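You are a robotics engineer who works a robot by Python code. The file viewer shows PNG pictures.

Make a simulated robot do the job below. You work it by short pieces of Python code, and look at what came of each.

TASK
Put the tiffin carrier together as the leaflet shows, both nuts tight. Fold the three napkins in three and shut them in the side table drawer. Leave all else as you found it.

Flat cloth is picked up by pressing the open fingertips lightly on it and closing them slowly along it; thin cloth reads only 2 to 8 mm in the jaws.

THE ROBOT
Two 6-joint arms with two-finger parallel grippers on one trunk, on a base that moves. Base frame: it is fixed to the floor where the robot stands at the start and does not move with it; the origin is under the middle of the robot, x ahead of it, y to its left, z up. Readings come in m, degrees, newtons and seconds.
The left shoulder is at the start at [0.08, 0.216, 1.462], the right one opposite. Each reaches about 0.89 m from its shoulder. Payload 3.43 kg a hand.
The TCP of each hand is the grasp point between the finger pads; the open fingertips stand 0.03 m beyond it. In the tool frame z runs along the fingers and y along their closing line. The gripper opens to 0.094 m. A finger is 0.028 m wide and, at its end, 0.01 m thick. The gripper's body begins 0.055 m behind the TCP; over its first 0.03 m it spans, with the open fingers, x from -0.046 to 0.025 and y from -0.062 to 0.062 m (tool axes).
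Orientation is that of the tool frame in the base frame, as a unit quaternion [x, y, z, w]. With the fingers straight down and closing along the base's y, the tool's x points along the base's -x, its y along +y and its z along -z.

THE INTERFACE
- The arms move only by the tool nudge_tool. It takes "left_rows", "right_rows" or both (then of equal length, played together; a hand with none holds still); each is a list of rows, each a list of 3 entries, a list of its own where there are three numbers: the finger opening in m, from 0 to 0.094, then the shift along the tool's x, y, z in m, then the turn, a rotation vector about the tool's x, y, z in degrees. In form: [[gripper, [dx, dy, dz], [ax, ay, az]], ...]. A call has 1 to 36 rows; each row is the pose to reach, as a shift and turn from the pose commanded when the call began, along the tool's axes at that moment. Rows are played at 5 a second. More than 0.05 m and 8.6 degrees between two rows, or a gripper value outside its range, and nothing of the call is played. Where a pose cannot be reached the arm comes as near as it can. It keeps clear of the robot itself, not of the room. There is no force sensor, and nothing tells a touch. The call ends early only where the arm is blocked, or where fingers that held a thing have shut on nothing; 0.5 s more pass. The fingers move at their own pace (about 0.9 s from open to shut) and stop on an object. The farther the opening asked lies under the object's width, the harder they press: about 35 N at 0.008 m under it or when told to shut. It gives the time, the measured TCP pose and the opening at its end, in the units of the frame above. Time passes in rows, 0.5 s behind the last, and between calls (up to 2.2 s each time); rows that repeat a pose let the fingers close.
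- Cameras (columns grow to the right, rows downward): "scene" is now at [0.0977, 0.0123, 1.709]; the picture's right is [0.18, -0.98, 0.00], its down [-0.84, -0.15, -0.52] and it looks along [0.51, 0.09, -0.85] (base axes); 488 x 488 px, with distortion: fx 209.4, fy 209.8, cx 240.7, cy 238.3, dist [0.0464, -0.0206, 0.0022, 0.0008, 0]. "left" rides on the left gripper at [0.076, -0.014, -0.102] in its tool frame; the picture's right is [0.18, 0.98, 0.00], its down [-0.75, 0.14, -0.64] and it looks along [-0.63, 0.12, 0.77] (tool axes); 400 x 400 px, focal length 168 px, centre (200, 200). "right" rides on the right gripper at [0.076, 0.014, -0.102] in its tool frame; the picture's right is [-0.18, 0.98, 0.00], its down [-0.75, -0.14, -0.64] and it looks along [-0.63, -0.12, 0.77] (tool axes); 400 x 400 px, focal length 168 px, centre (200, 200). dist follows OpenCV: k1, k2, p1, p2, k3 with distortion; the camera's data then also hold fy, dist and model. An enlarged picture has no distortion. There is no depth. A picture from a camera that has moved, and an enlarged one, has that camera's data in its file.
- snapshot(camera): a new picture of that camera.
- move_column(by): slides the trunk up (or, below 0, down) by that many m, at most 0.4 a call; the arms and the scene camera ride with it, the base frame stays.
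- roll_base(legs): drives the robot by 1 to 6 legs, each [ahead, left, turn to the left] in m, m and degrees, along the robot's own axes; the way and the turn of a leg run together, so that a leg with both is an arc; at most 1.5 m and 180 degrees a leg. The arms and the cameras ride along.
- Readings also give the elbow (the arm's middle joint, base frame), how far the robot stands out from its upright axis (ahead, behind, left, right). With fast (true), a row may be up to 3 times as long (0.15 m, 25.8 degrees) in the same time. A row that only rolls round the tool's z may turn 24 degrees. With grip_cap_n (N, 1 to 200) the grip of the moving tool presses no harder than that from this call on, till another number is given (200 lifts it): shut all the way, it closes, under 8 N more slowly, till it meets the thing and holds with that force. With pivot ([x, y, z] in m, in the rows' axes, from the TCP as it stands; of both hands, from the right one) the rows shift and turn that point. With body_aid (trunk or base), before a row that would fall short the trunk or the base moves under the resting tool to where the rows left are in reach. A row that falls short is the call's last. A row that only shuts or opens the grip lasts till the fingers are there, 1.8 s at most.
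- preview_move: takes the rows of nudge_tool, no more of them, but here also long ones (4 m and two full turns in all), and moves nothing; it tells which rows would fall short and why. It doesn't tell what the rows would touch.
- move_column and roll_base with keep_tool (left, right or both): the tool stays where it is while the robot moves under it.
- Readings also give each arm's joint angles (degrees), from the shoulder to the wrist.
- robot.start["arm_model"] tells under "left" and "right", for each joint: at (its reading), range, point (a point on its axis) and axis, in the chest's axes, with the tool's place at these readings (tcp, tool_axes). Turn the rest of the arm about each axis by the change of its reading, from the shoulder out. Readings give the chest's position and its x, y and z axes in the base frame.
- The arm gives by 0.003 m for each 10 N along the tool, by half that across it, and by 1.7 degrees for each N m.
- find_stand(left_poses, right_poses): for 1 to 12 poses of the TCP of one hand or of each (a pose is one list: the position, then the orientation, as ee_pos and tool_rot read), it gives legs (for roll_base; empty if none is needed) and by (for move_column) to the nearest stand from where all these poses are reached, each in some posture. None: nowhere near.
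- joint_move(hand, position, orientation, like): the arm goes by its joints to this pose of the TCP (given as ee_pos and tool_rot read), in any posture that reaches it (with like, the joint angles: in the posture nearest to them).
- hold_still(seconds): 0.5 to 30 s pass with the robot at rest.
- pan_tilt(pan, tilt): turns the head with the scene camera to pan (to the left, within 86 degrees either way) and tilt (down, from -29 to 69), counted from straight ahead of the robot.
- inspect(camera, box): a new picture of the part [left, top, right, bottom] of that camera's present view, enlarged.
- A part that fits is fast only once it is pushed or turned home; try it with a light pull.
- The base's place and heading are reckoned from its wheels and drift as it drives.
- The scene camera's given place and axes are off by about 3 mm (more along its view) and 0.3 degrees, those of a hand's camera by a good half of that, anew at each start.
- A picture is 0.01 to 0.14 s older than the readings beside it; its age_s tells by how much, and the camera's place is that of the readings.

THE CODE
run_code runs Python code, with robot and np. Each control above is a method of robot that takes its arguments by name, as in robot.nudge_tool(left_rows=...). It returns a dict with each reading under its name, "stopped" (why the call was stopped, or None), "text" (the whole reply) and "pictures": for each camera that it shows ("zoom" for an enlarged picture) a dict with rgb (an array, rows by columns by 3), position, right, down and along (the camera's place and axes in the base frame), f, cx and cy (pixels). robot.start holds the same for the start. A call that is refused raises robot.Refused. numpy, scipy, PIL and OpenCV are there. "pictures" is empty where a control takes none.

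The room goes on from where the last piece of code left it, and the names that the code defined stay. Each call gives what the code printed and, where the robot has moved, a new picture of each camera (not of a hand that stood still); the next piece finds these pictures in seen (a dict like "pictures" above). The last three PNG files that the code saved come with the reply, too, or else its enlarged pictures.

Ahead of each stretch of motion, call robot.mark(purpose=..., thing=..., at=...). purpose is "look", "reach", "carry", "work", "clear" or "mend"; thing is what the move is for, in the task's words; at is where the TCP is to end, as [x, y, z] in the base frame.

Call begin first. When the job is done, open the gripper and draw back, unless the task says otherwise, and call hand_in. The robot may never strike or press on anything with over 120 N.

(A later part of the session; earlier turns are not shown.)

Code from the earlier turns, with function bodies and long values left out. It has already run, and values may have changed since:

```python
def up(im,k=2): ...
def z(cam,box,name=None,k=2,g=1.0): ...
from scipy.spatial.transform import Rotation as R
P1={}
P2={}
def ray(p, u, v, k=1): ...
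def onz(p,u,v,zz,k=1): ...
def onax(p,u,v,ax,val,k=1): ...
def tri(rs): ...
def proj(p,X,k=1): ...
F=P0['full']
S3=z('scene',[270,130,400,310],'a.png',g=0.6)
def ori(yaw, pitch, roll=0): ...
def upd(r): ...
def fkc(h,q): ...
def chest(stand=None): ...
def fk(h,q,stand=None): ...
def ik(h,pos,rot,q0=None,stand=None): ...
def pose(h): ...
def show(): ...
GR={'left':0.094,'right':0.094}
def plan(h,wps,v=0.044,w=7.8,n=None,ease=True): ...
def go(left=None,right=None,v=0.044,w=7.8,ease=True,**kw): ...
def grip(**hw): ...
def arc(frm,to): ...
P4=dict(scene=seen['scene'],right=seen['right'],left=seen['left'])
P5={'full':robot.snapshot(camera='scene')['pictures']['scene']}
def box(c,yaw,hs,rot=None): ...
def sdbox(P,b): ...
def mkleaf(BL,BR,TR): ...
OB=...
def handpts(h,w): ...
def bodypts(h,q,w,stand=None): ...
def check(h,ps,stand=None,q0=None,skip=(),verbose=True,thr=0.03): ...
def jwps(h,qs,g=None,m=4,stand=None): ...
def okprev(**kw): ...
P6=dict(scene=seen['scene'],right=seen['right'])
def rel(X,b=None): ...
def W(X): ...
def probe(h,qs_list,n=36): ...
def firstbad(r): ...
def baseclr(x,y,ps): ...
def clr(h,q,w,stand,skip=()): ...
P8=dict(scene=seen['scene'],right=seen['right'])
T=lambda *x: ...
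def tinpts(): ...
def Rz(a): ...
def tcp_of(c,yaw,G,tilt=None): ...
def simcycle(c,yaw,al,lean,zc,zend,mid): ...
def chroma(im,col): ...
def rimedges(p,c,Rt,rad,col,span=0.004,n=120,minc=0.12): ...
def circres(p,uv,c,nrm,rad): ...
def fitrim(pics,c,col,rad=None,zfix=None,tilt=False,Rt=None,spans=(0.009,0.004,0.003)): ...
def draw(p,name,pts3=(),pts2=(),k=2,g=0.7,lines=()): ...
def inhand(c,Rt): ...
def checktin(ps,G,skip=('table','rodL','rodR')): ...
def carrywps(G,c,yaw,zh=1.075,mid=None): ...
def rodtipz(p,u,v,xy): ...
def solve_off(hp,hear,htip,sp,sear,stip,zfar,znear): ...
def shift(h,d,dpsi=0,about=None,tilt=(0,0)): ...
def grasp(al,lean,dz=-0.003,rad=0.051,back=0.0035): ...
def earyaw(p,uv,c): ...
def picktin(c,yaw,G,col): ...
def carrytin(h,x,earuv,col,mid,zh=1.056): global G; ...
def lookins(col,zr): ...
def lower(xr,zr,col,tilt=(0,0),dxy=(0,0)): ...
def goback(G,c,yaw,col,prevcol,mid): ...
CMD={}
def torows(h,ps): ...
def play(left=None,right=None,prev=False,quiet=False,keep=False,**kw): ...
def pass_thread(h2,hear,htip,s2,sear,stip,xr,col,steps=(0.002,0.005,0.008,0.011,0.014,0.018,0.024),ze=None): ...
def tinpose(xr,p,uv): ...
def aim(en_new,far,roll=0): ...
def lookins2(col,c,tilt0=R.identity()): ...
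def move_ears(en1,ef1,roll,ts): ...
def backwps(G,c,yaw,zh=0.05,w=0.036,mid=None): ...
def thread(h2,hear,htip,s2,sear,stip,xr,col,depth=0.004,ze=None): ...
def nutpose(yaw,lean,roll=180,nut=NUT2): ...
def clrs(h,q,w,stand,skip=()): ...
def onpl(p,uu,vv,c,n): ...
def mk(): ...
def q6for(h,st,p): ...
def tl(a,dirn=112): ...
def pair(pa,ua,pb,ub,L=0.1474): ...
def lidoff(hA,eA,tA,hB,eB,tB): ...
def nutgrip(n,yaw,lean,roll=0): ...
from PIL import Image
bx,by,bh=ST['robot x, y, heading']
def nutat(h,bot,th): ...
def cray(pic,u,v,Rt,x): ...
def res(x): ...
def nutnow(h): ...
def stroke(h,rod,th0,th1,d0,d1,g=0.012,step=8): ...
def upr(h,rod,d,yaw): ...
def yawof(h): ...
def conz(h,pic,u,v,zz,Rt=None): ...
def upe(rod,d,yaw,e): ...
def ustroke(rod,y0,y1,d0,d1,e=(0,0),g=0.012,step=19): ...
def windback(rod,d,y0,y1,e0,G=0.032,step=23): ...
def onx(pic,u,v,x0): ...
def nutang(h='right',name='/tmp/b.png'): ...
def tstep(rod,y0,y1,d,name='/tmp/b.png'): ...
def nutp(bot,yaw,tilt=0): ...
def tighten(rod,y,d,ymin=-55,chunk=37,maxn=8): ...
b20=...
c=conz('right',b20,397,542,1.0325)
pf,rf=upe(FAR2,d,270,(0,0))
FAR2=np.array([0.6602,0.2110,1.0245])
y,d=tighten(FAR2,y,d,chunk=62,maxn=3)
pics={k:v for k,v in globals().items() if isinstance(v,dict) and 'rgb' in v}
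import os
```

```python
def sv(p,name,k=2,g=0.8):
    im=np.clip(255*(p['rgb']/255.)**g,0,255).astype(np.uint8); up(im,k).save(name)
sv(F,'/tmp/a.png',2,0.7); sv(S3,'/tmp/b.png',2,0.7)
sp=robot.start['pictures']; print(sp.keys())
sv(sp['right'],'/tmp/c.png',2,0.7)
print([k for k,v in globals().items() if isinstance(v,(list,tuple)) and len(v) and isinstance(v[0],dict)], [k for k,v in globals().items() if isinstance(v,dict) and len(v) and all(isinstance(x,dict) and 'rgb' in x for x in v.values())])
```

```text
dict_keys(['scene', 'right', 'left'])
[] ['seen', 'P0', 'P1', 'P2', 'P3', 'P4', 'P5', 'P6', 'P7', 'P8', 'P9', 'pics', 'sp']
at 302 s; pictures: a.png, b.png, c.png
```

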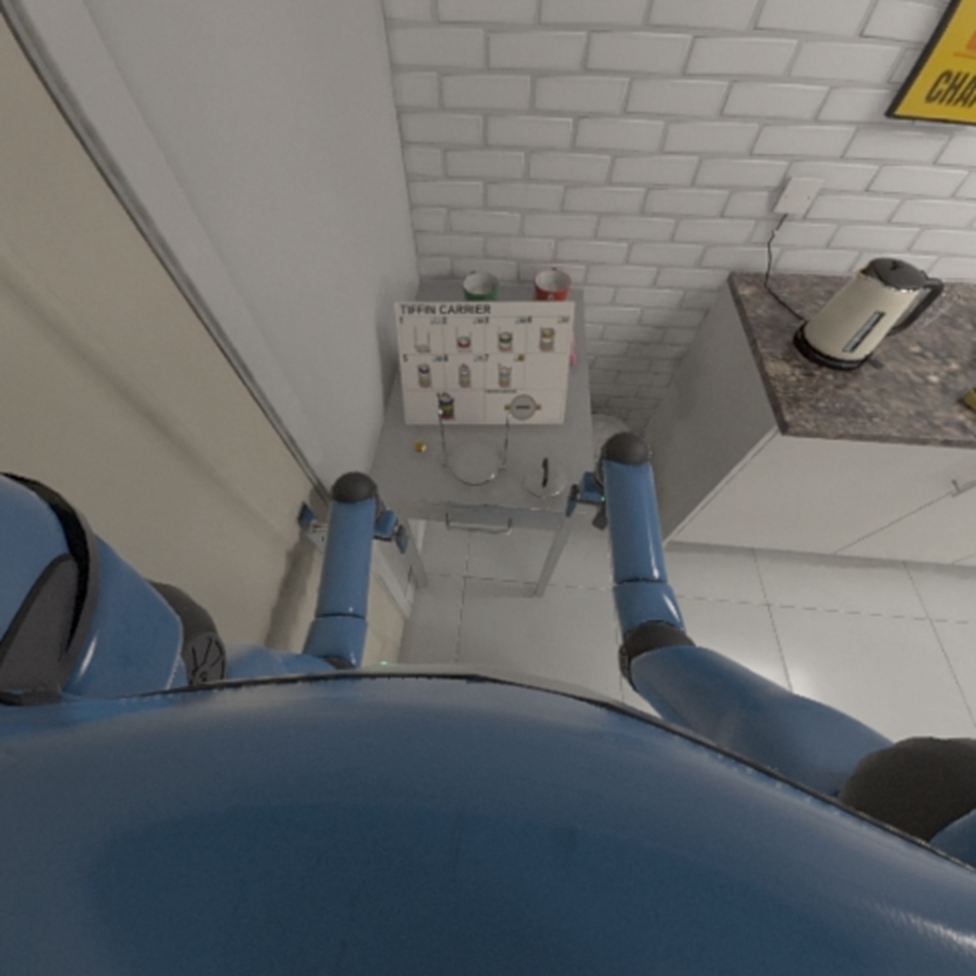

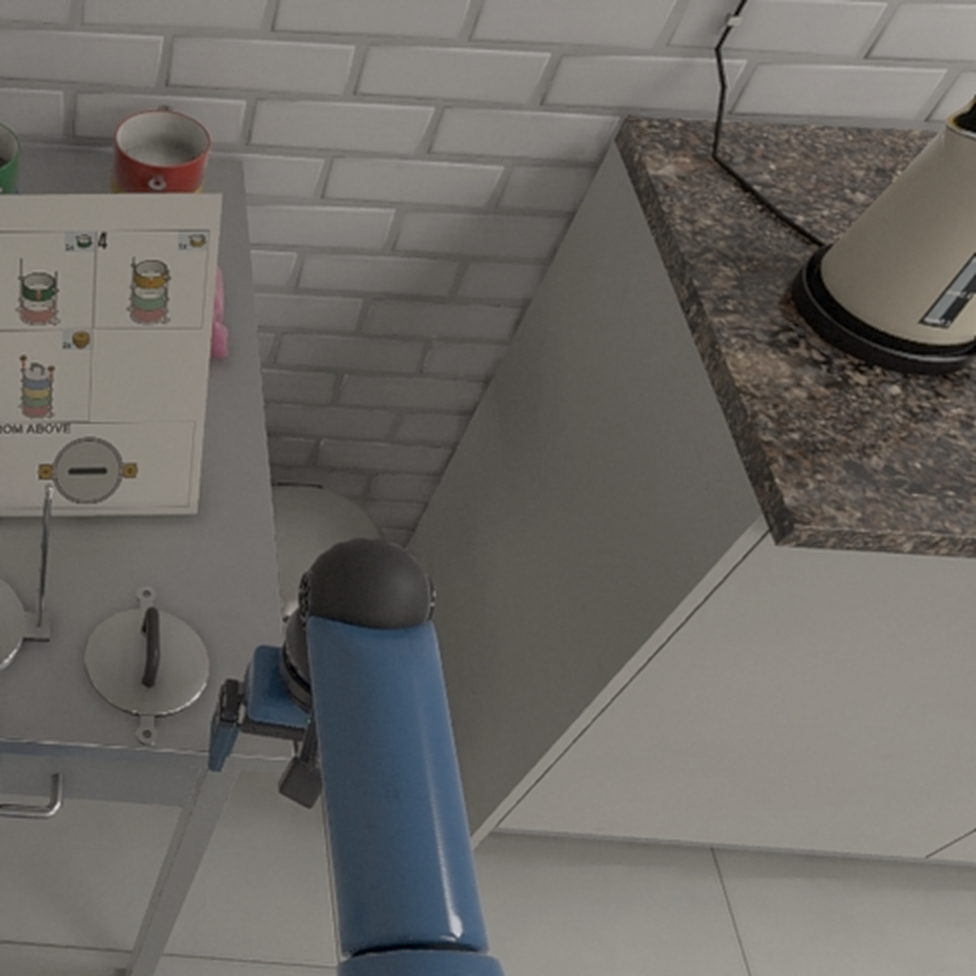

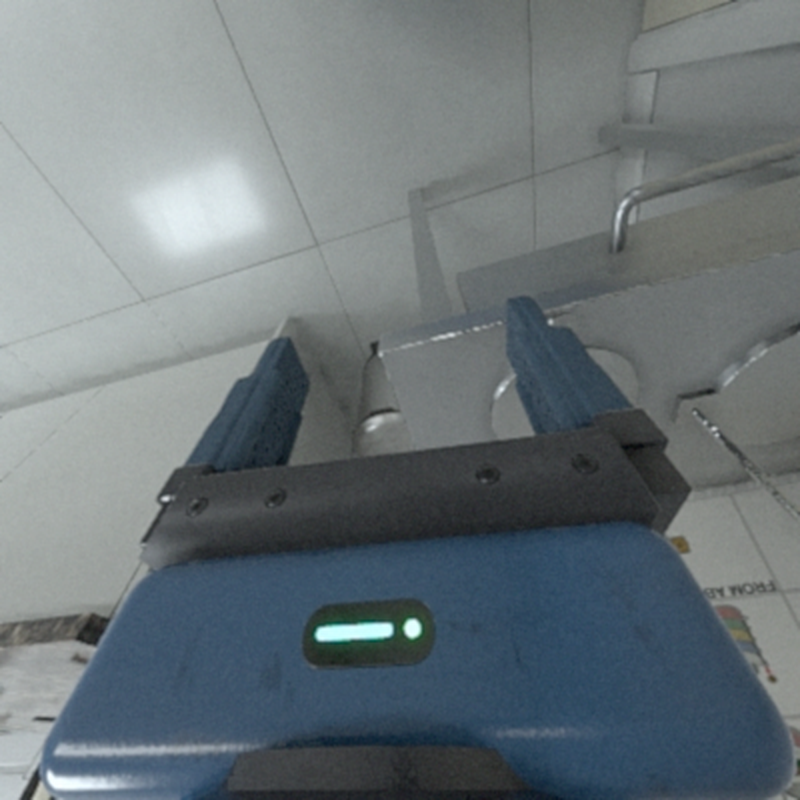

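```python
L=[]
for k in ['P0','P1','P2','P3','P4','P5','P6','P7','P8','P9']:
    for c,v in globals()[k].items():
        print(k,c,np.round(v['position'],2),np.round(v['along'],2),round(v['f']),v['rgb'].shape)
for k,v in pics.items():
    if v['rgb'].shape[0]<480 and v['along'][1]<-0.4: print(k,np.round(v['position'],2),np.round(v['along'],2),round(v['f']))
```

```text
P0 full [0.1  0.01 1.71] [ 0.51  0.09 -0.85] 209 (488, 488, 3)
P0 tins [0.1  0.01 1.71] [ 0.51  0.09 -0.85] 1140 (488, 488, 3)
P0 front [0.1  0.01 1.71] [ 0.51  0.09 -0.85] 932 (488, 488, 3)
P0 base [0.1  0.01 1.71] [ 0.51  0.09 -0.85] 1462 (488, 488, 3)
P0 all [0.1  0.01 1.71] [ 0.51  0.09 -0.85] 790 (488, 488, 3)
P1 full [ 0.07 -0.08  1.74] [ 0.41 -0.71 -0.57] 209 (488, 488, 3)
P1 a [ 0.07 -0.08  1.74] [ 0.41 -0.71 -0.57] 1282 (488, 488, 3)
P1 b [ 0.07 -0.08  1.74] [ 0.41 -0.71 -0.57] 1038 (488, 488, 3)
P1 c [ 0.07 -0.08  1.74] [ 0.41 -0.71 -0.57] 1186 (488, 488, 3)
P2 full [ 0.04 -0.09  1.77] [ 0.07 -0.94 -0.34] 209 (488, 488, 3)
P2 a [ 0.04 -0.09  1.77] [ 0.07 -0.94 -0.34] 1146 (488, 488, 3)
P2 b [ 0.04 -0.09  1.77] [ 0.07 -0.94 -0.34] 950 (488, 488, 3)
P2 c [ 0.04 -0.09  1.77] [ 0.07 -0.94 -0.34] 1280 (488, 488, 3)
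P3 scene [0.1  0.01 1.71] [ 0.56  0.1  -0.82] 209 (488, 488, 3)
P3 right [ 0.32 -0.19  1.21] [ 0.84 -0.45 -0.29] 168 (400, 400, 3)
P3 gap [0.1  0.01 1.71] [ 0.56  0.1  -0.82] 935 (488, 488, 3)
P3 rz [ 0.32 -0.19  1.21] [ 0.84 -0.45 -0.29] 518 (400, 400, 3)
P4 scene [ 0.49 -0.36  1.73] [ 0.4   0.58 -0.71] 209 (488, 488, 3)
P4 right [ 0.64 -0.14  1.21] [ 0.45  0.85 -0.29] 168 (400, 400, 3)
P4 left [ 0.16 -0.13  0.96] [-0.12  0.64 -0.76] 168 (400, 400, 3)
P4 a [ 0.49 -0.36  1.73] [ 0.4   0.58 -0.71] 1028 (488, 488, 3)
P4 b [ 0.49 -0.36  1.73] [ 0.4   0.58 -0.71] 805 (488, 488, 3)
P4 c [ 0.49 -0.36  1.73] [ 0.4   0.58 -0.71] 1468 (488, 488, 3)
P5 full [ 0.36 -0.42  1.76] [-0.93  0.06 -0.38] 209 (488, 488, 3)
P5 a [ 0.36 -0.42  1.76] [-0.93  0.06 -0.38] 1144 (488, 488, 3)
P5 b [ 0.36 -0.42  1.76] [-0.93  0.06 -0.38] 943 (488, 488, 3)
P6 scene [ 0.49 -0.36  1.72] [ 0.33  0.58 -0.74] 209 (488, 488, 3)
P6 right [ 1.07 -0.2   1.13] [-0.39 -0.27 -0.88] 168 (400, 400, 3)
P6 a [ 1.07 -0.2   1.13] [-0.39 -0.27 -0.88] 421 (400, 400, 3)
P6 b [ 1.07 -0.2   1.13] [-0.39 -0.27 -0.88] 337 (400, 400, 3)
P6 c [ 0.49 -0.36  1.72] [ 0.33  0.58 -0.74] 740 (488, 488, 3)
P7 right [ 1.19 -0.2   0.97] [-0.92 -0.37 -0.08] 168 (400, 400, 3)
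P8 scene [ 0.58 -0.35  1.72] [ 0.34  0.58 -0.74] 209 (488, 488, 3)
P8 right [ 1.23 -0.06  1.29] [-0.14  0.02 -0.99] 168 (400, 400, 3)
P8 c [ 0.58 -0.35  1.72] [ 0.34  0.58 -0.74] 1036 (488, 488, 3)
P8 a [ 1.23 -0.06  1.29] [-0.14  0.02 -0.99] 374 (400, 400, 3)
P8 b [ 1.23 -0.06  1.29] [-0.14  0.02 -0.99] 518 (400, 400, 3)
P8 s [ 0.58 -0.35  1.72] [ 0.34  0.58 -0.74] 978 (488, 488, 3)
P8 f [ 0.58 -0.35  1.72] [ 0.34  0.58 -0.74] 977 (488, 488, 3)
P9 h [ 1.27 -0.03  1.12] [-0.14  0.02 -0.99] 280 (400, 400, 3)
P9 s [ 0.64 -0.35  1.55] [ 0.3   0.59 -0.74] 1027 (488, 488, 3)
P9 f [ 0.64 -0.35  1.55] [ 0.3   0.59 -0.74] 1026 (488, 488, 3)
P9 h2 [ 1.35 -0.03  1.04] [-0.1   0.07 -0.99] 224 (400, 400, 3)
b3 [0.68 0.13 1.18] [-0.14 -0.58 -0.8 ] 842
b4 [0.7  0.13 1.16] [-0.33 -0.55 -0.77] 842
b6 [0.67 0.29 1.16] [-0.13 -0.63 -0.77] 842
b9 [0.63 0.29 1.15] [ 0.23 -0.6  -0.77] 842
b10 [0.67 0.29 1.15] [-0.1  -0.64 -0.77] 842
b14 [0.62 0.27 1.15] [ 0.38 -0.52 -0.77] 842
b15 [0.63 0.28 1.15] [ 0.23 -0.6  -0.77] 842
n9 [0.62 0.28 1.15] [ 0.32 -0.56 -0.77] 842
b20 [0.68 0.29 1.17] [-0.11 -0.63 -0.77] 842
at 302 s; pictures: none, as the robot has not moved
```

```python
sv(P1['full'],'/tmp/a.png',2,0.75); sv(P2['full'],'/tmp/b.png',2,0.75); sv(P5['full'],'/tmp/c.png',2,0.75)
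```

```text
at 302 s; pictures: a.png, b.png, c.png
```

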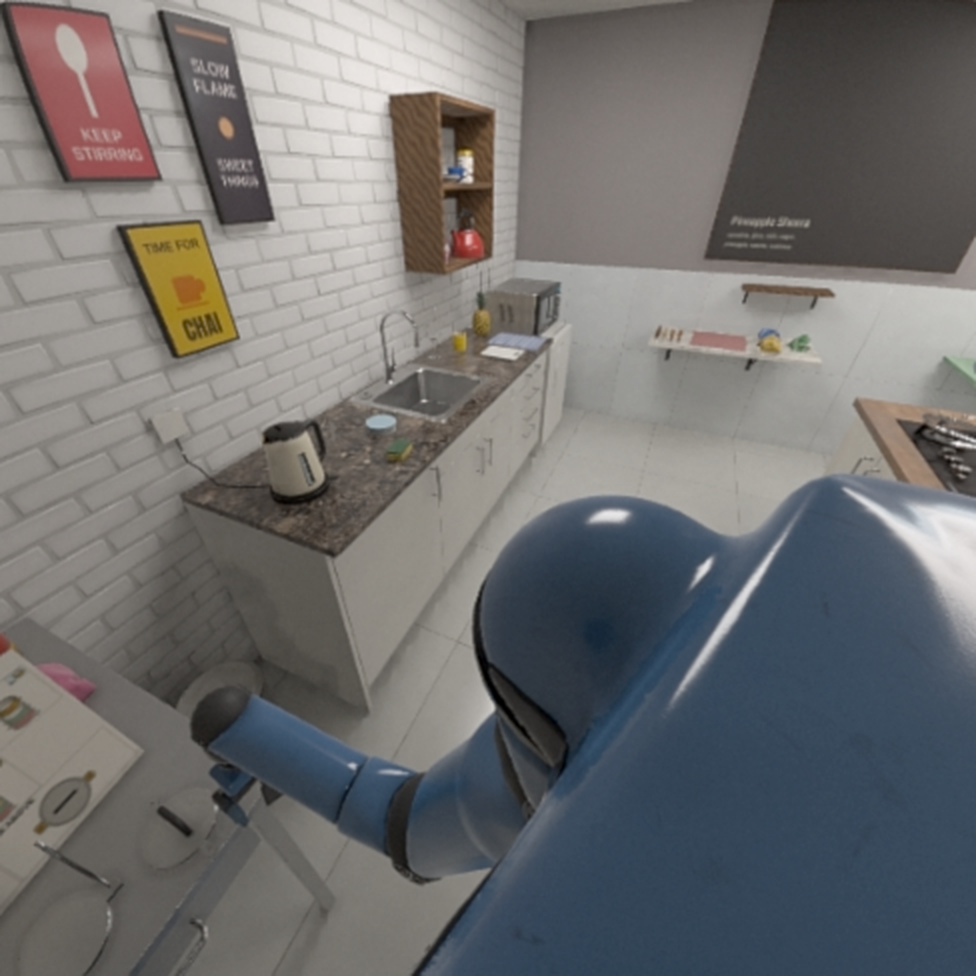

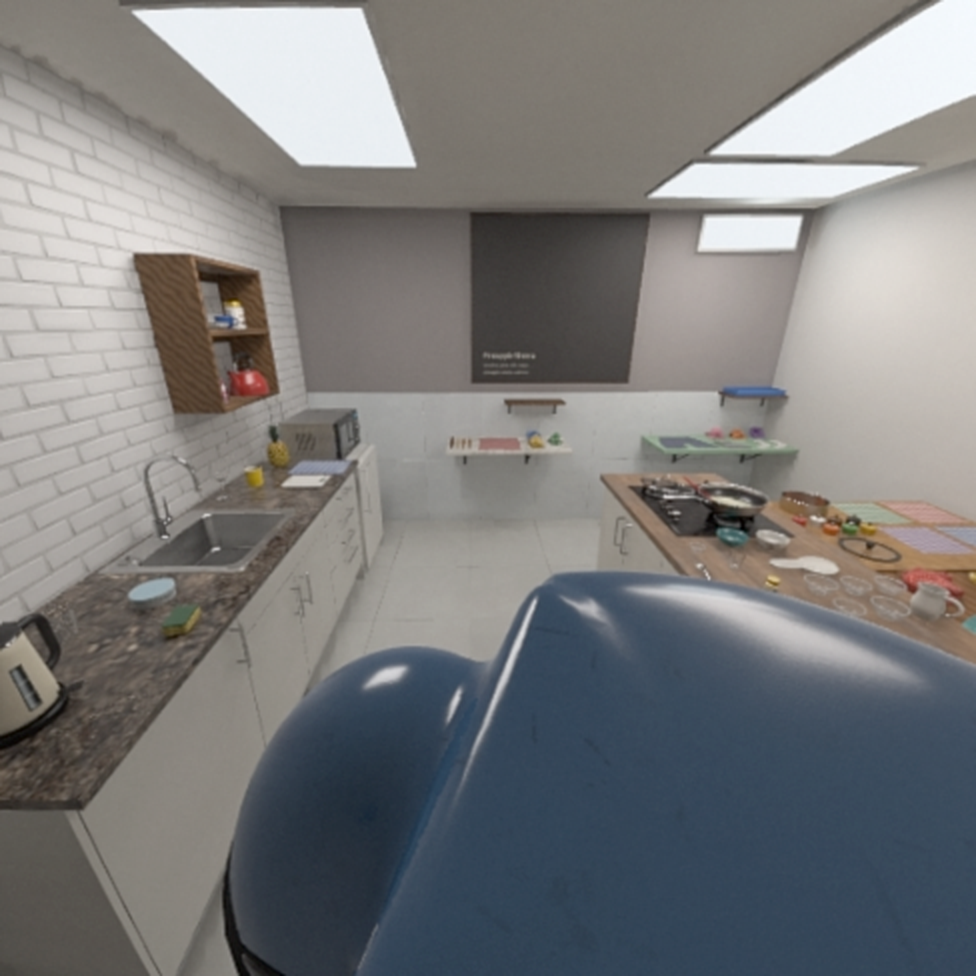

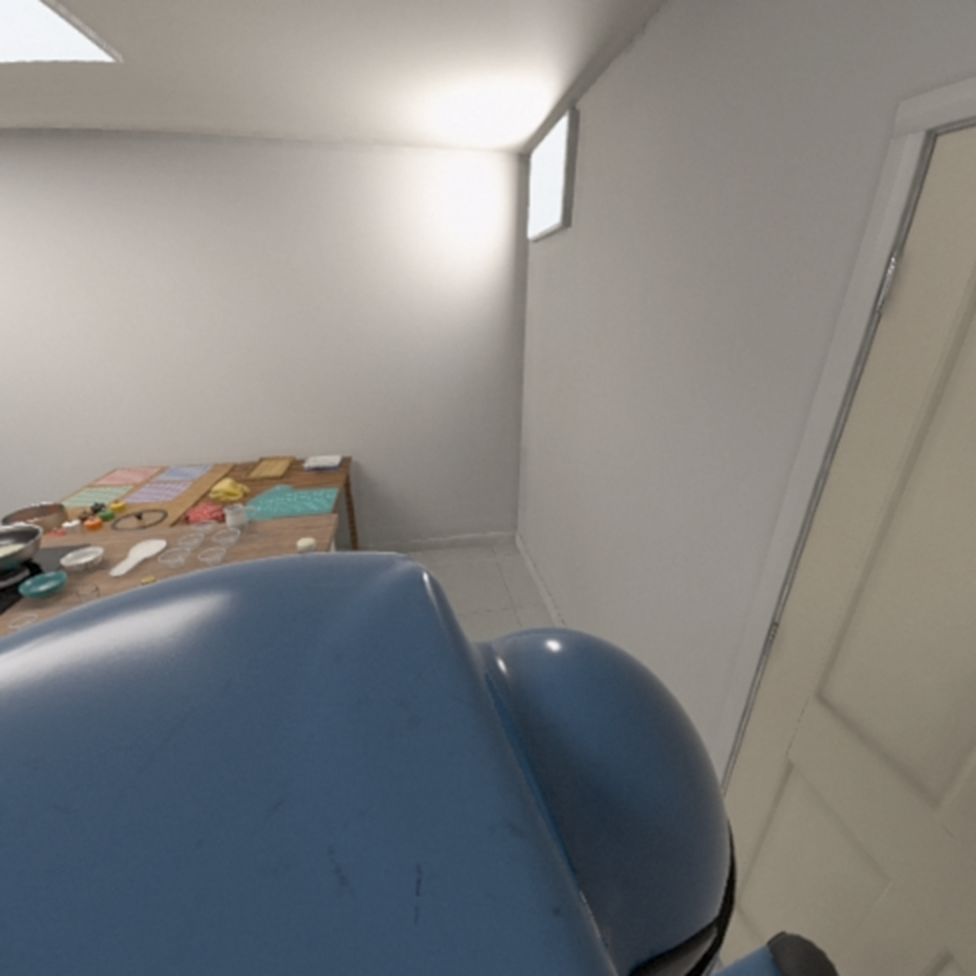

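```python
def grid(ps,name,k=1,g=0.8):
    ims=[np.clip(255*(p['rgb']/255.)**g,0,255).astype(np.uint8) for p in ps]
    ims=[np.array(Image.fromarray(i).resize((int(488*k),int(488*k)),Image.BICUBIC)) for i in ims]
    while len(ims)%2: ims.append(np.zeros_like(ims[0]))
    Image.fromarray(np.vstack([np.hstack(ims[i:i+2]) for i in range(0,len(ims),2)])).save(name)
grid([P1['a'],P1['b'],P1['c'],P2['a']],'/tmp/a.png',1.4)
grid([P2['b'],P2['c'],P5['a'],P5['b']],'/tmp/b.png',1.4)
grid([P4['a'],P6['c'],P8['c'],P8['right']],'/tmp/c.png',1.4)
```

```text
at 302 s; pictures: a.png, b.png, c.png
```

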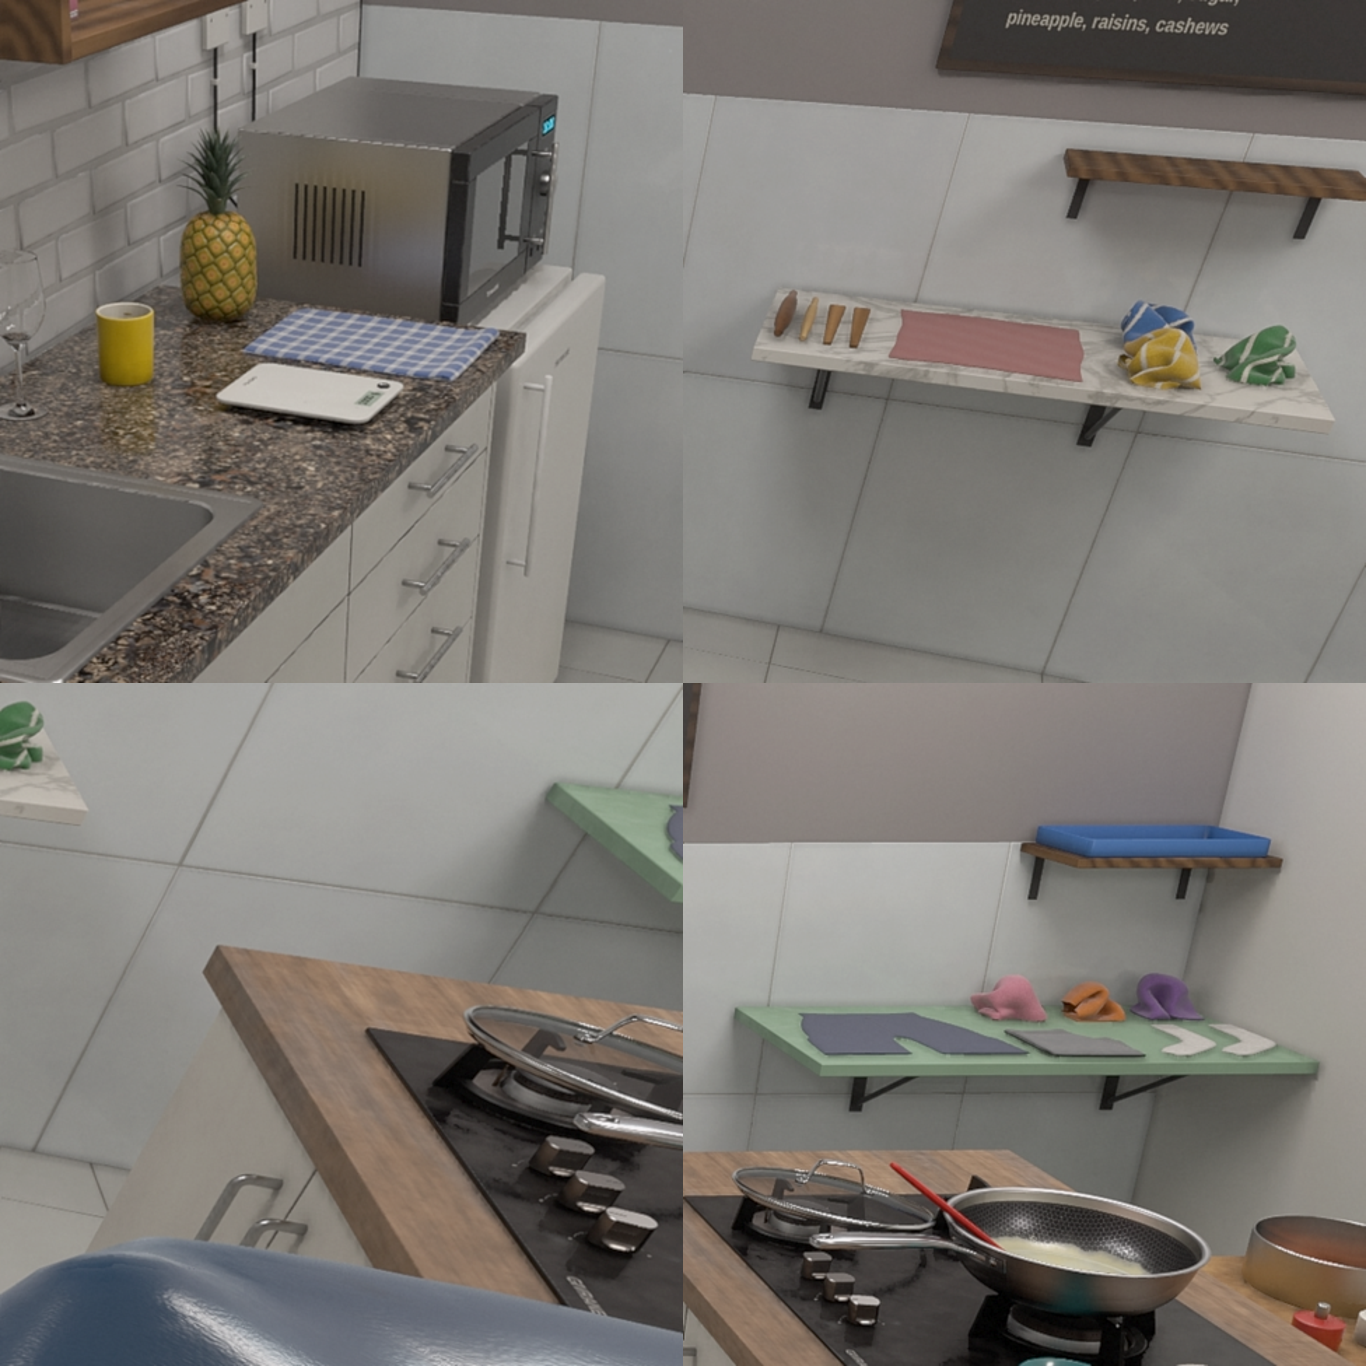

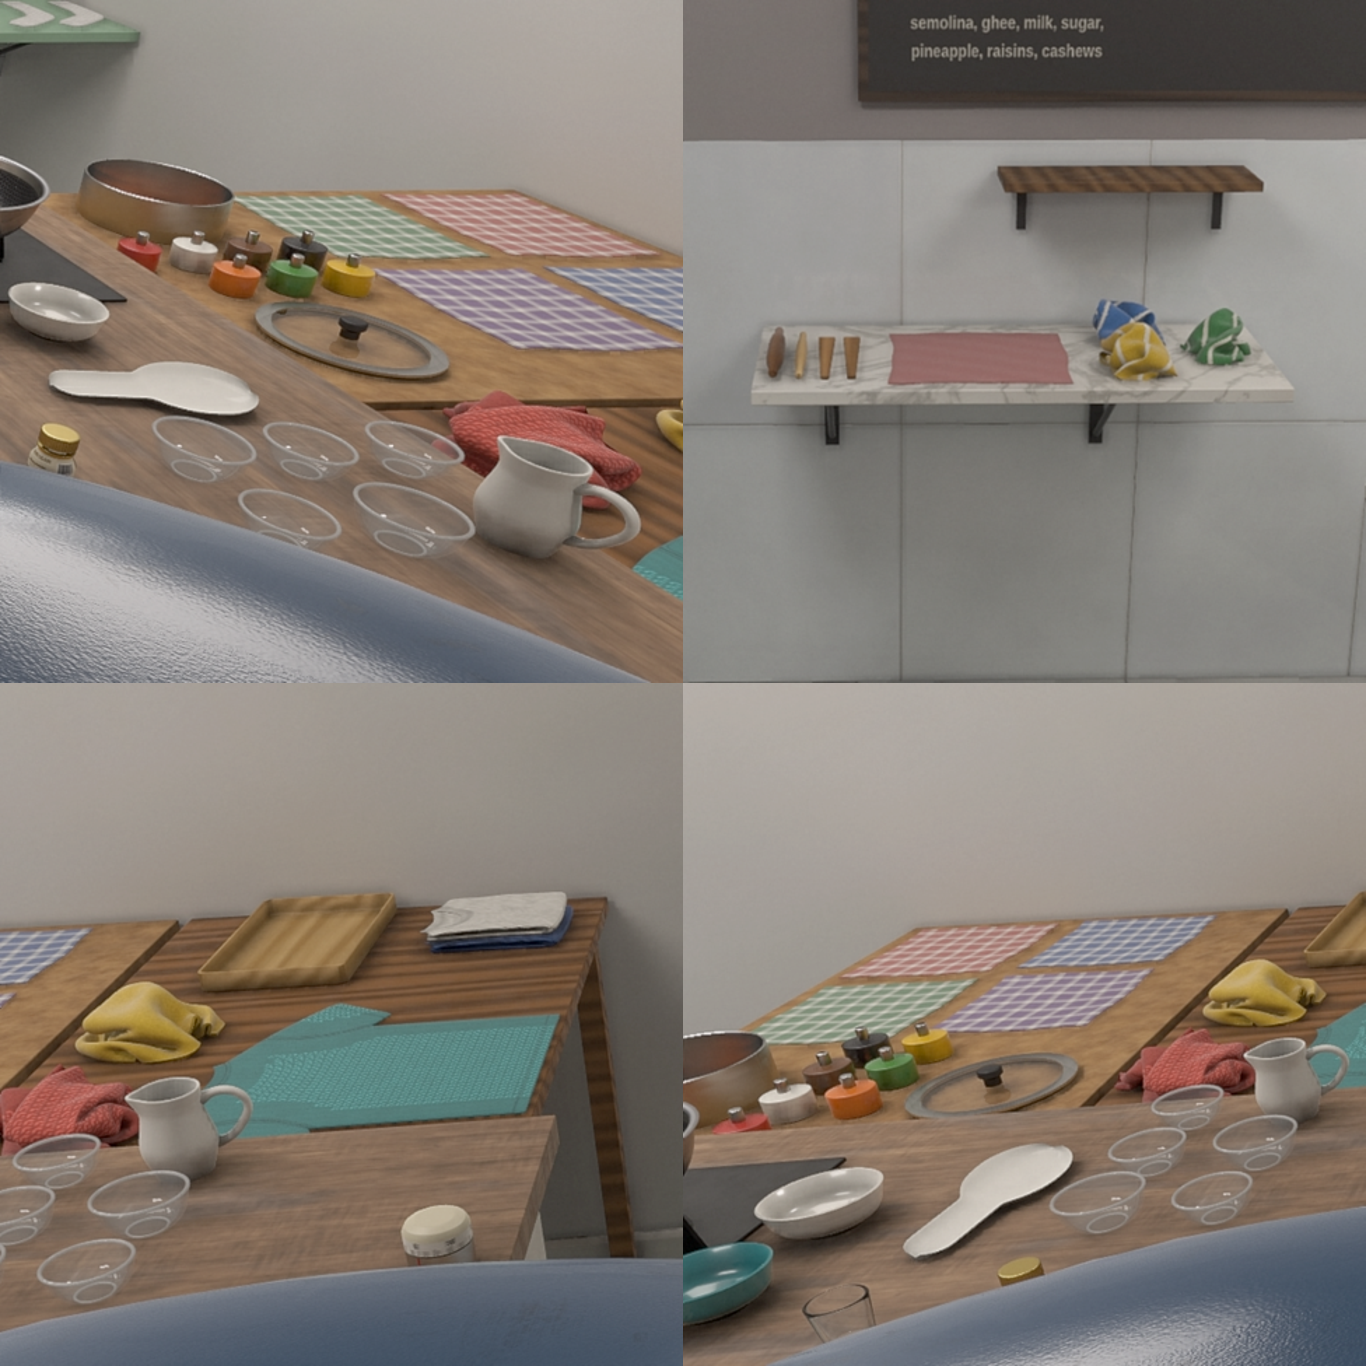

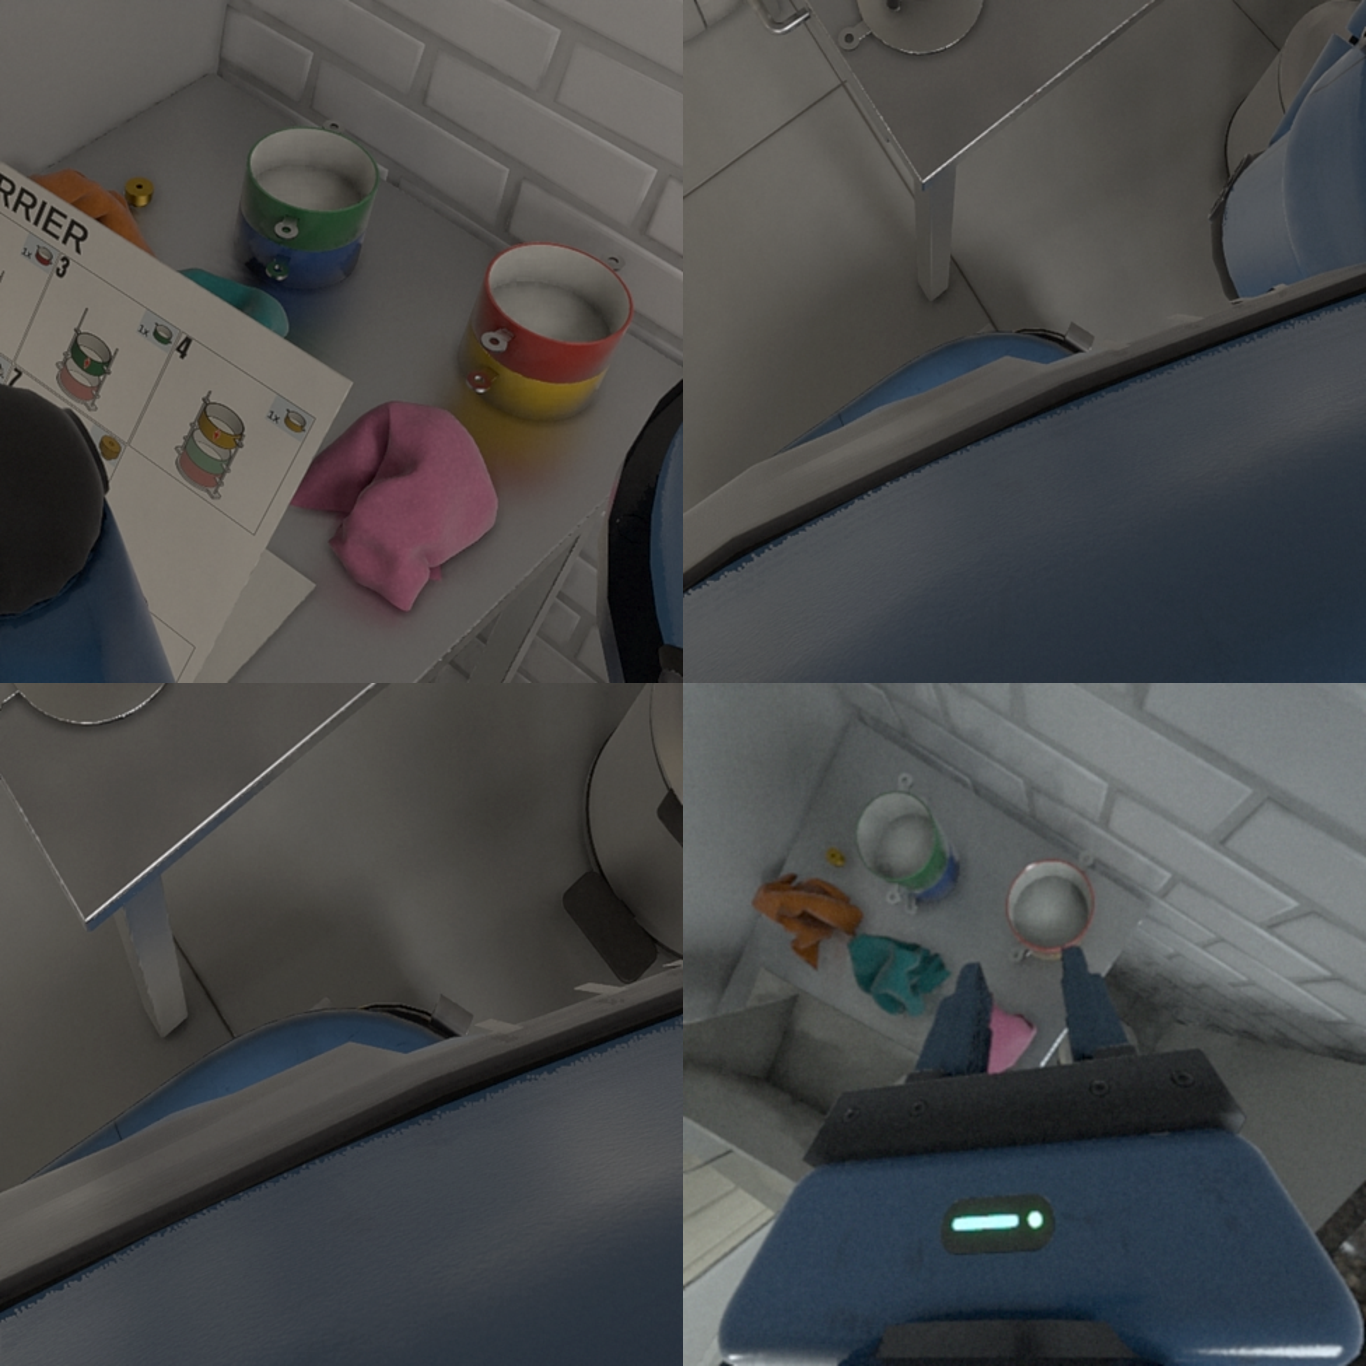

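```python
OB.pop('nutS'); OB.pop('lhand')
st1=(bx,by,bh,1.287)
for yw,ln in ((6,55),(6,65),(15,60)):
    r=ori(yw,ln,-90); bar=np.array([0.527,0.09,0.733]); p=bar-r.apply([0,0,0.008])
    q,e=ik('left',p,r,[-5,20,0,60,70,-70,-10],st1); print(yw,ln,q.round(0),round(e,4),clrs('left',q,0.04,st1),min((sdbox(P[:,:3],OB['table'])-P[:,3]).min() for P in bodypts('left',q,0.04,st1).values()).round(3))
    for pull in (0.2,0.35,0.45):
        q,e=ik('left',p-pull*np.array([0.994,0.11,0]),r,q,st1); print('   ',pull,q.round(0),round(e,4))
for pos,yw,ln in (([1.06,-0.10,0.97],75,35),([1.08,-0.08,0.97],80,30),([1.08,-0.08,0.85],80,15)):
    q,e=ik('right',np.array(pos),ori(yw,ln,180),[-45,0,0,100,-20,-70,150],st1); print(pos,q.round(0),round(e,4),clrs('right',q,0.05,st1))
```

```text
6 55 [  1.  20.   0.  58.  56. -81.  -9.] 0.0 {} 0.025
    0.2 [ 25.  28.   0.  45.  50. -97. -26.] 0.0
    0.35 [ 39.  47.   0.  12.  42. -93. -46.] 0.0195
    0.45 [ 47.  50.   0.  12.  37. -92. -49.] 0.0556
6 65 [  3.  23.   0.  47.  66. -82. -19.] 0.0 {} 0.028
    0.2 [ 27.  38.   0.  19.  56. -95. -39.] 0.0
    0.35 [ 41.  45.   0.  12.  47. -96. -46.] 0.0396
    0.45 [ 48.  49.   0.  12.  42. -95. -49.] 0.0763
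15 60 [  2.  15.   0.  62.  62. -75.  -6.] 0.0 {} 0.025
    0.2 [ 27.  23.   0.  49.  57. -94. -22.] 0.0
    0.35 [ 42.  45.   0.  12.  49. -92. -43.] 0.0163
    0.45 [ 49.  48.   0.  12.  44. -91. -45.] 0.0533
[1.06, -0.1, 0.97] [  57.   -2.    0.  140.   23. -109.  154.] 0.0 {}
[1.08, -0.08, 0.97] [  56.    6.    0.  134.   22. -115.  151.] 0.0 {}
[1.08, -0.08, 0.85] [  50.    2.    0.  117.    9. -107.  146.] 0.0 {'hand-pink': -0.01}
at 302 s; pictures: none, as the robot has not moved
```

```python
p0,r0=CMD['right']; GR['right']=0.04
wpR=[(p0+[0,0,0.035],r0),(np.array([0.74,0.13,1.115]),ori(120,10,180)),(np.array([0.87,-0.10,1.09]),ori(100,25,180),0.05),(np.array([0.99,-0.16,1.02]),ori(90,25,180)),(np.array([1.08,-0.115,0.95]),ori(85,25,180),0.06)]
psR=[(p0,r0,0.04)]*2+plan('right',wpR)
check('right',psR,thr=0.04)
pl,rl=CMD['left']; GR['left']=0.032
rD=ori(6,55,-90)*R.from_euler('y',-25,degrees=True); print(rD.as_matrix().round(2))
BAR=np.array([0.527,0.09,0.733]); pD=BAR-rD.apply([0,0,0.008]); ZC=1.26
preD=pD-rD.apply([0,0,0.07])
wpL=[(pl-rl.apply([0,0,0.06]),rl),(preD+[0,0,1.507-ZC],rD,0.04)]
psL=[(pl,rl,0.032)]*3+plan('left',wpL)
Q,_,_=check('left',psL,thr=0.04)
for pull in (0,0.2,0.35,0.45):
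    q,e=ik('left',pD-pull*np.array([0.994,0.11,0]),rD,Q[-1],(bx,by,bh,ZC)); print('   ',pull,q.round(0),round(e,4),clrs('left',q,0.04,(bx,by,bh,ZC)))
okprev(left=psL,right=psR)
```

```text
right 20 rows, ik err 0.0 q end [ 61.  -8.   0. 104.  20. -80. 127.] min [ -12.  -26.    0.   50.    0. -112.  125.] max [ 62.  44.   0. 141.  21. -80. 162.] step 15.0
   near: {('hand', 'rodL'): (0.01, 0), ('hand', 'stack'): (0.006, 0), ('hand', 'handle'): (0.004, 3)}
[[ 0.44 -0.57  0.69]
 [-0.87 -0.06  0.5 ]
 [-0.24 -0.82 -0.52]]
left 11 rows, ik err 0.0 q end [  6.  -3.   0.  97.  55. -70.   1.] min [-10.  -3.   0.  52.  55. -83. -11.] max [  7.  26.   0.  97.  83. -70.   1.] step 10.0
   near: {('hand', 'stack'): (0.017, 0), ('hand', 'handle'): (-0.0, 2)}
    0 [ -2.   3.   0.  83.  55. -59.   0.] 0.0 {}
    0.2 [ 28.   9.   0.  76.  59. -83. -18.] 0.0 {}
    0.35 [ 44.  24.   0.  54.  57. -93. -32.] 0.0 {}
    0.45 [ 52.  47.   0.  12.  54. -87. -52.] 0.007 {}
20 rows: right hand would fall short: row 13, 14, 15, 16, 17, 18, 19, 20 (row 13: the arm would meet the robot's body; short by 0.021 m and 2.0 degrees; another posture of the arm reaches the last pose; with body_aid the robot looks for a place from which the rows are in reach)
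at 302 s; pictures: scene
```

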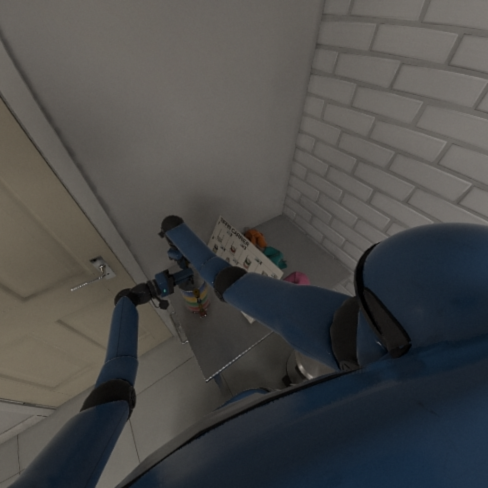

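```python
wpR=[(p0+[0,0,0.04],r0),(np.array([0.75,0.19,1.135]),ori(120,10,180)),(np.array([0.91,0.09,1.175]),ori(100,22,180),0.05),(np.array([1.06,0.01,1.15]),ori(85,22,180)),(np.array([1.11,-0.05,1.05]),ori(82,15,180)),(np.array([1.105,-0.075,0.965]),ori(82,12,180),0.06)]
psR=[(p0,r0,0.04)]*2+plan('right',wpR)
check('right',psR,thr=0.05); okprev(left=psL,right=psR)
```

```text
right 20 rows, ik err 0.0 q end [ 52.   3.   0.  97.   8. -91. 140.] min [ -12.    3.    0.   50.    0. -114.  140.] max [ 52.  44.   0. 120.  13. -91. 160.] step 12.0
   near: {('hand', 'leaf'): (0.047, 12), ('hand', 'rodL'): (0.01, 0), ('hand', 'pink'): (0.048, 19), ('hand', 'stack'): (0.006, 0), ('hand', 'handle'): (0.013, 1)}
20 rows: every row is in reach
at 302 s; pictures: scene
```

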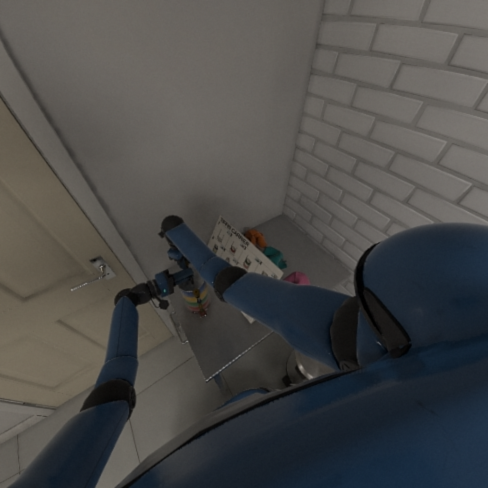

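```python
GR['right']=0.034
wpR[0]=(p0+[0,0,0.04],r0,0.034)
psR=[(p0,r0,0.034)]*2+plan('right',wpR)
psL=[(pl,rl,0.032)]*3+plan('left',wpL,n=14)
robot.mark(purpose='reach',thing='pink napkin',at=[1.105,-0.075,0.965])
play(left=psL,right=psR); show()
Hs=robot.snapshot(camera='right')['pictures']['right']; sv(Hs,'/tmp/a.png',2.4,0.8)
Sp=z('scene',[265,255,330,320],'/tmp/b.png',k=2,g=0.7)
Sc=z('scene',[150,235,235,320],'/tmp/c.png',k=2,g=0.7)
```

```text
left 20 rows; off mm [ 1.2 -0.9  0.5] deg [-0.01 -0.09  0.14] w 0.041
right 20 rows; off mm [ 0.7  1.1 -1.8] deg [-0.02  0.26  0.12] w 0.0585
left [0.4741 0.0503 1.021 ] z [ 0.694  0.499 -0.519] y [-0.569 -0.061 -0.82 ] w 0.041 q [6.1, -3.0, 0.0, 96.9, 54.5, -69.5, 1.7] elb [0.381, -0.368, 1.143]
right [ 1.1057 -0.0739  0.9632] z [ 0.024  0.206 -0.978] y [ 0.991 -0.137 -0.004] w 0.0585 q [51.9, 3.5, 0.0, 96.1, 8.1, -90.8, 139.6] elb [0.86, -0.326, 1.147]
base [0.6035, -0.4563, 92.8] chest [0.6035, -0.4546, 1.5065] out [0.54, 0.36, 0.37, 0.57] t 307.2
at 307 s; pictures: scene, right, left, a.png, b.png, c.png
```

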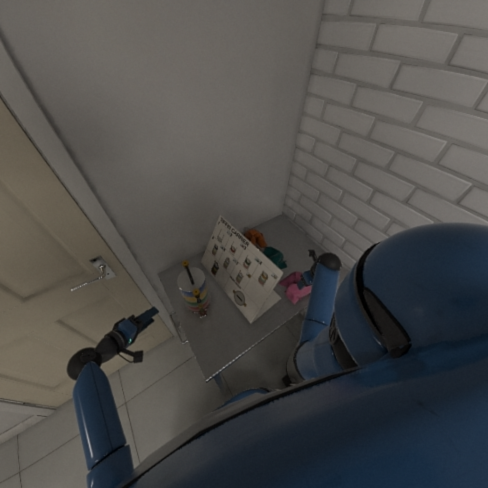

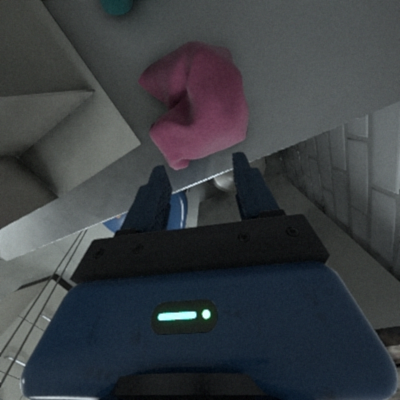

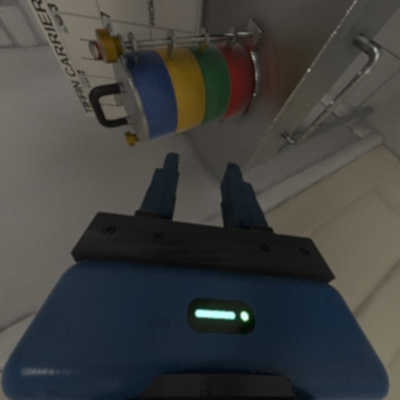

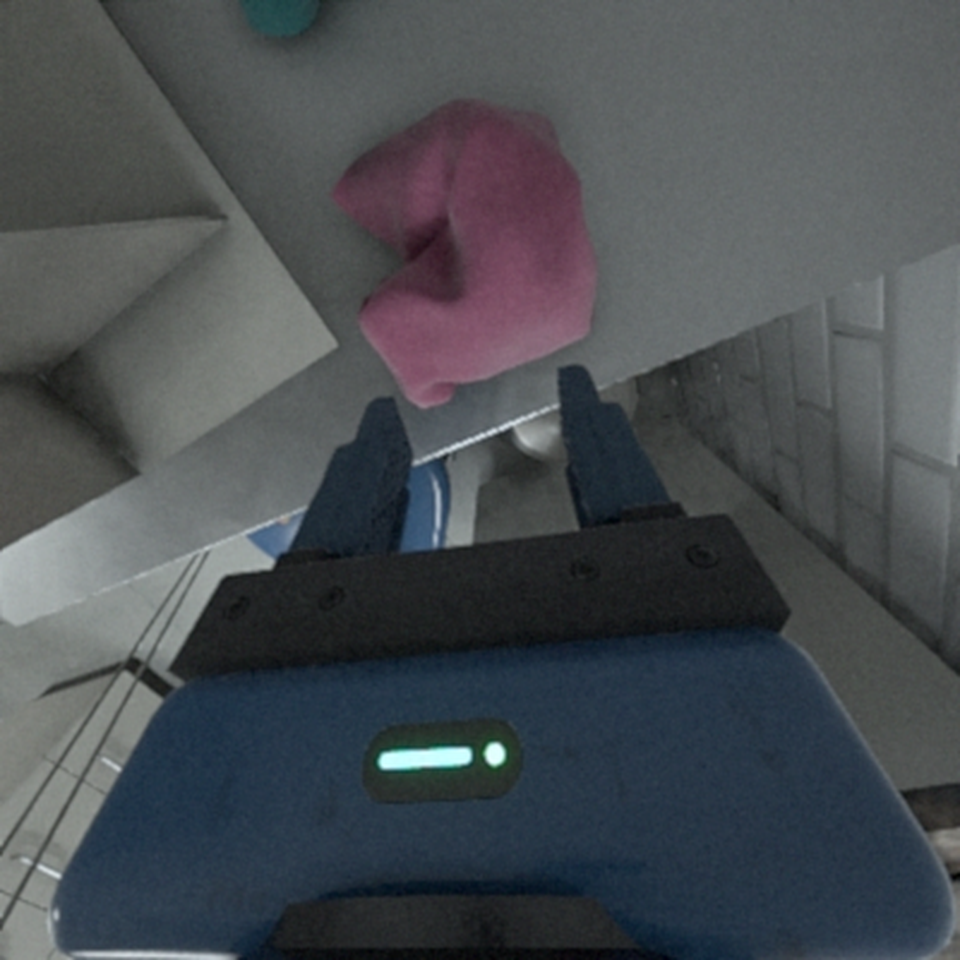

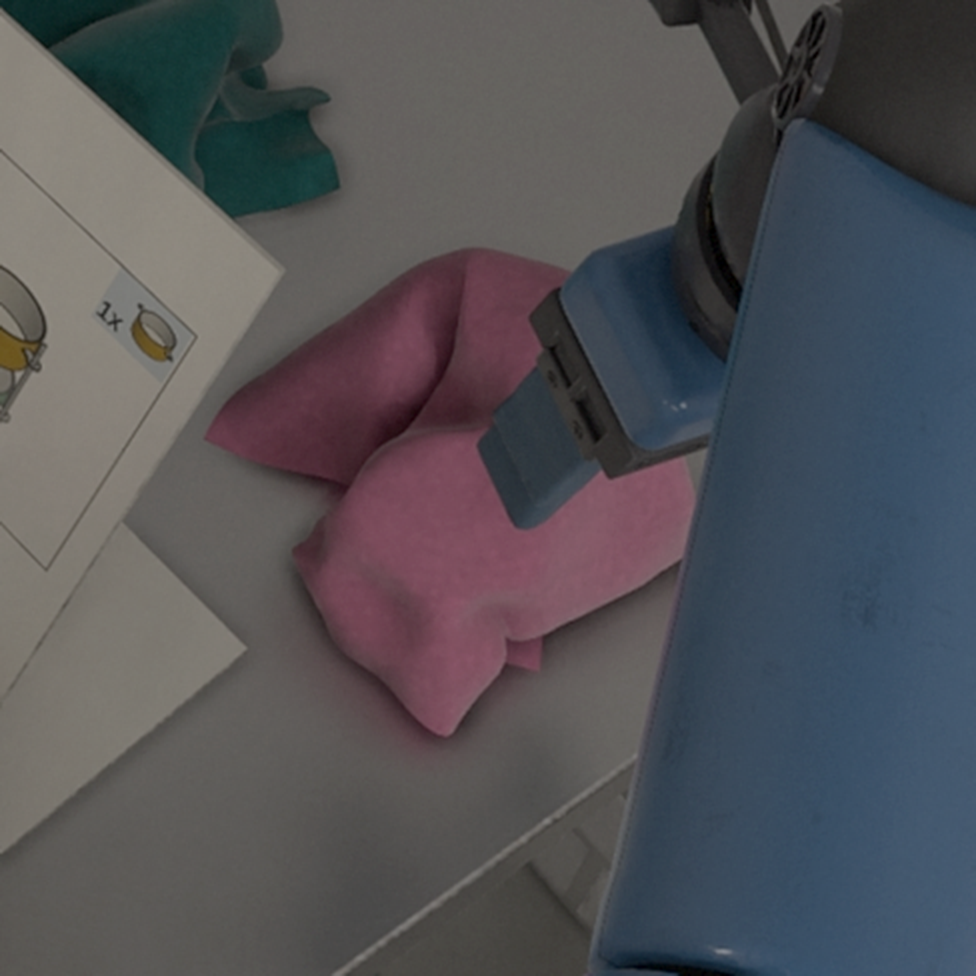

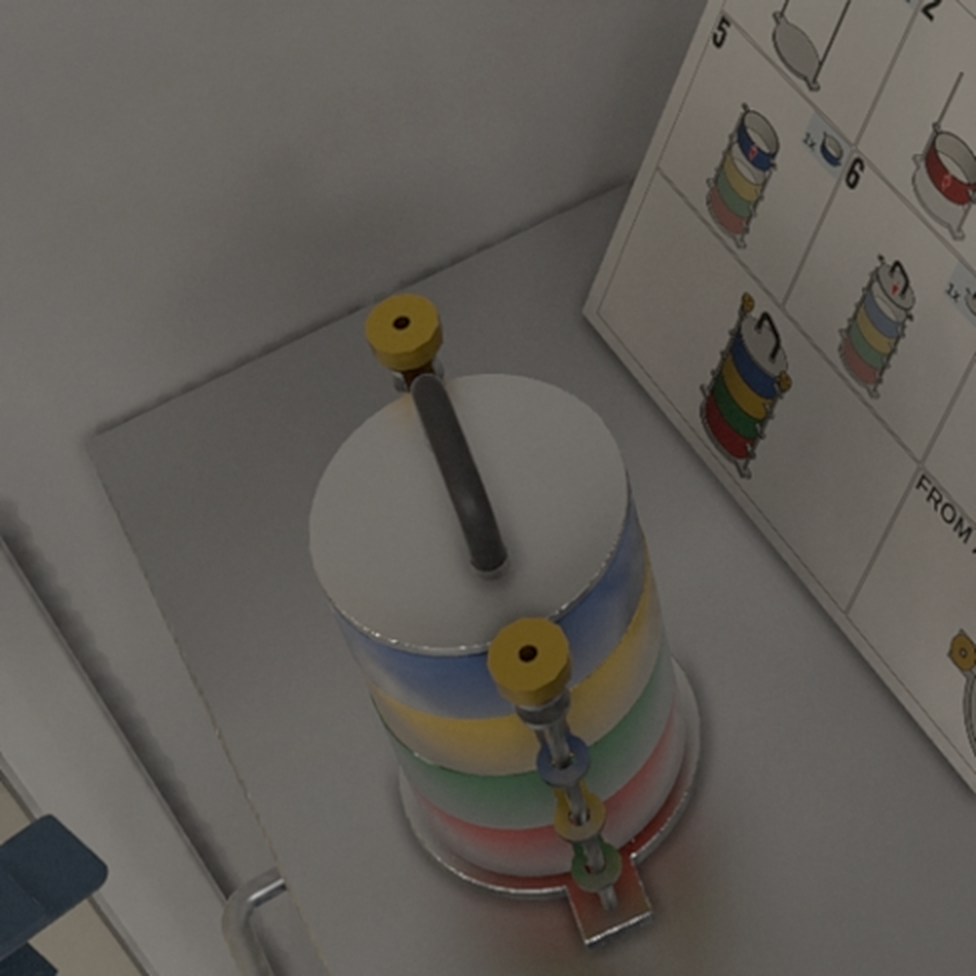

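```python
Hp=z('right',[125,35,265,175],'/tmp/a.png',k=2,g=0.6)
Sp2=z('scene',[275,275,315,315],'/tmp/b.png',k=2,g=0.55)
Ld=z('left',[265,25,395,155],'/tmp/c.png',k=2,g=0.7)
print(onz(Sp,540,668,0.822,2),onz(Sp,445,735,0.825,2),onz(Sp,207,437,0.825,2))
print(proj(Hp,[onz(Sp,540,668,0.822,2),onz(Sp,445,735,0.825,2),onz(Sp,207,437,0.825,2)],2))
```

```text
[ 1.1022 -0.0785  0.822 ] [ 1.0603 -0.0838  0.825 ] [1.053  0.0377 0.825 ]
[[441.1139 692.723 ]
 [300.8259 761.0363]
 [ 63.4035 257.2374]]
at 307 s; pictures: a.png, b.png, c.png
```

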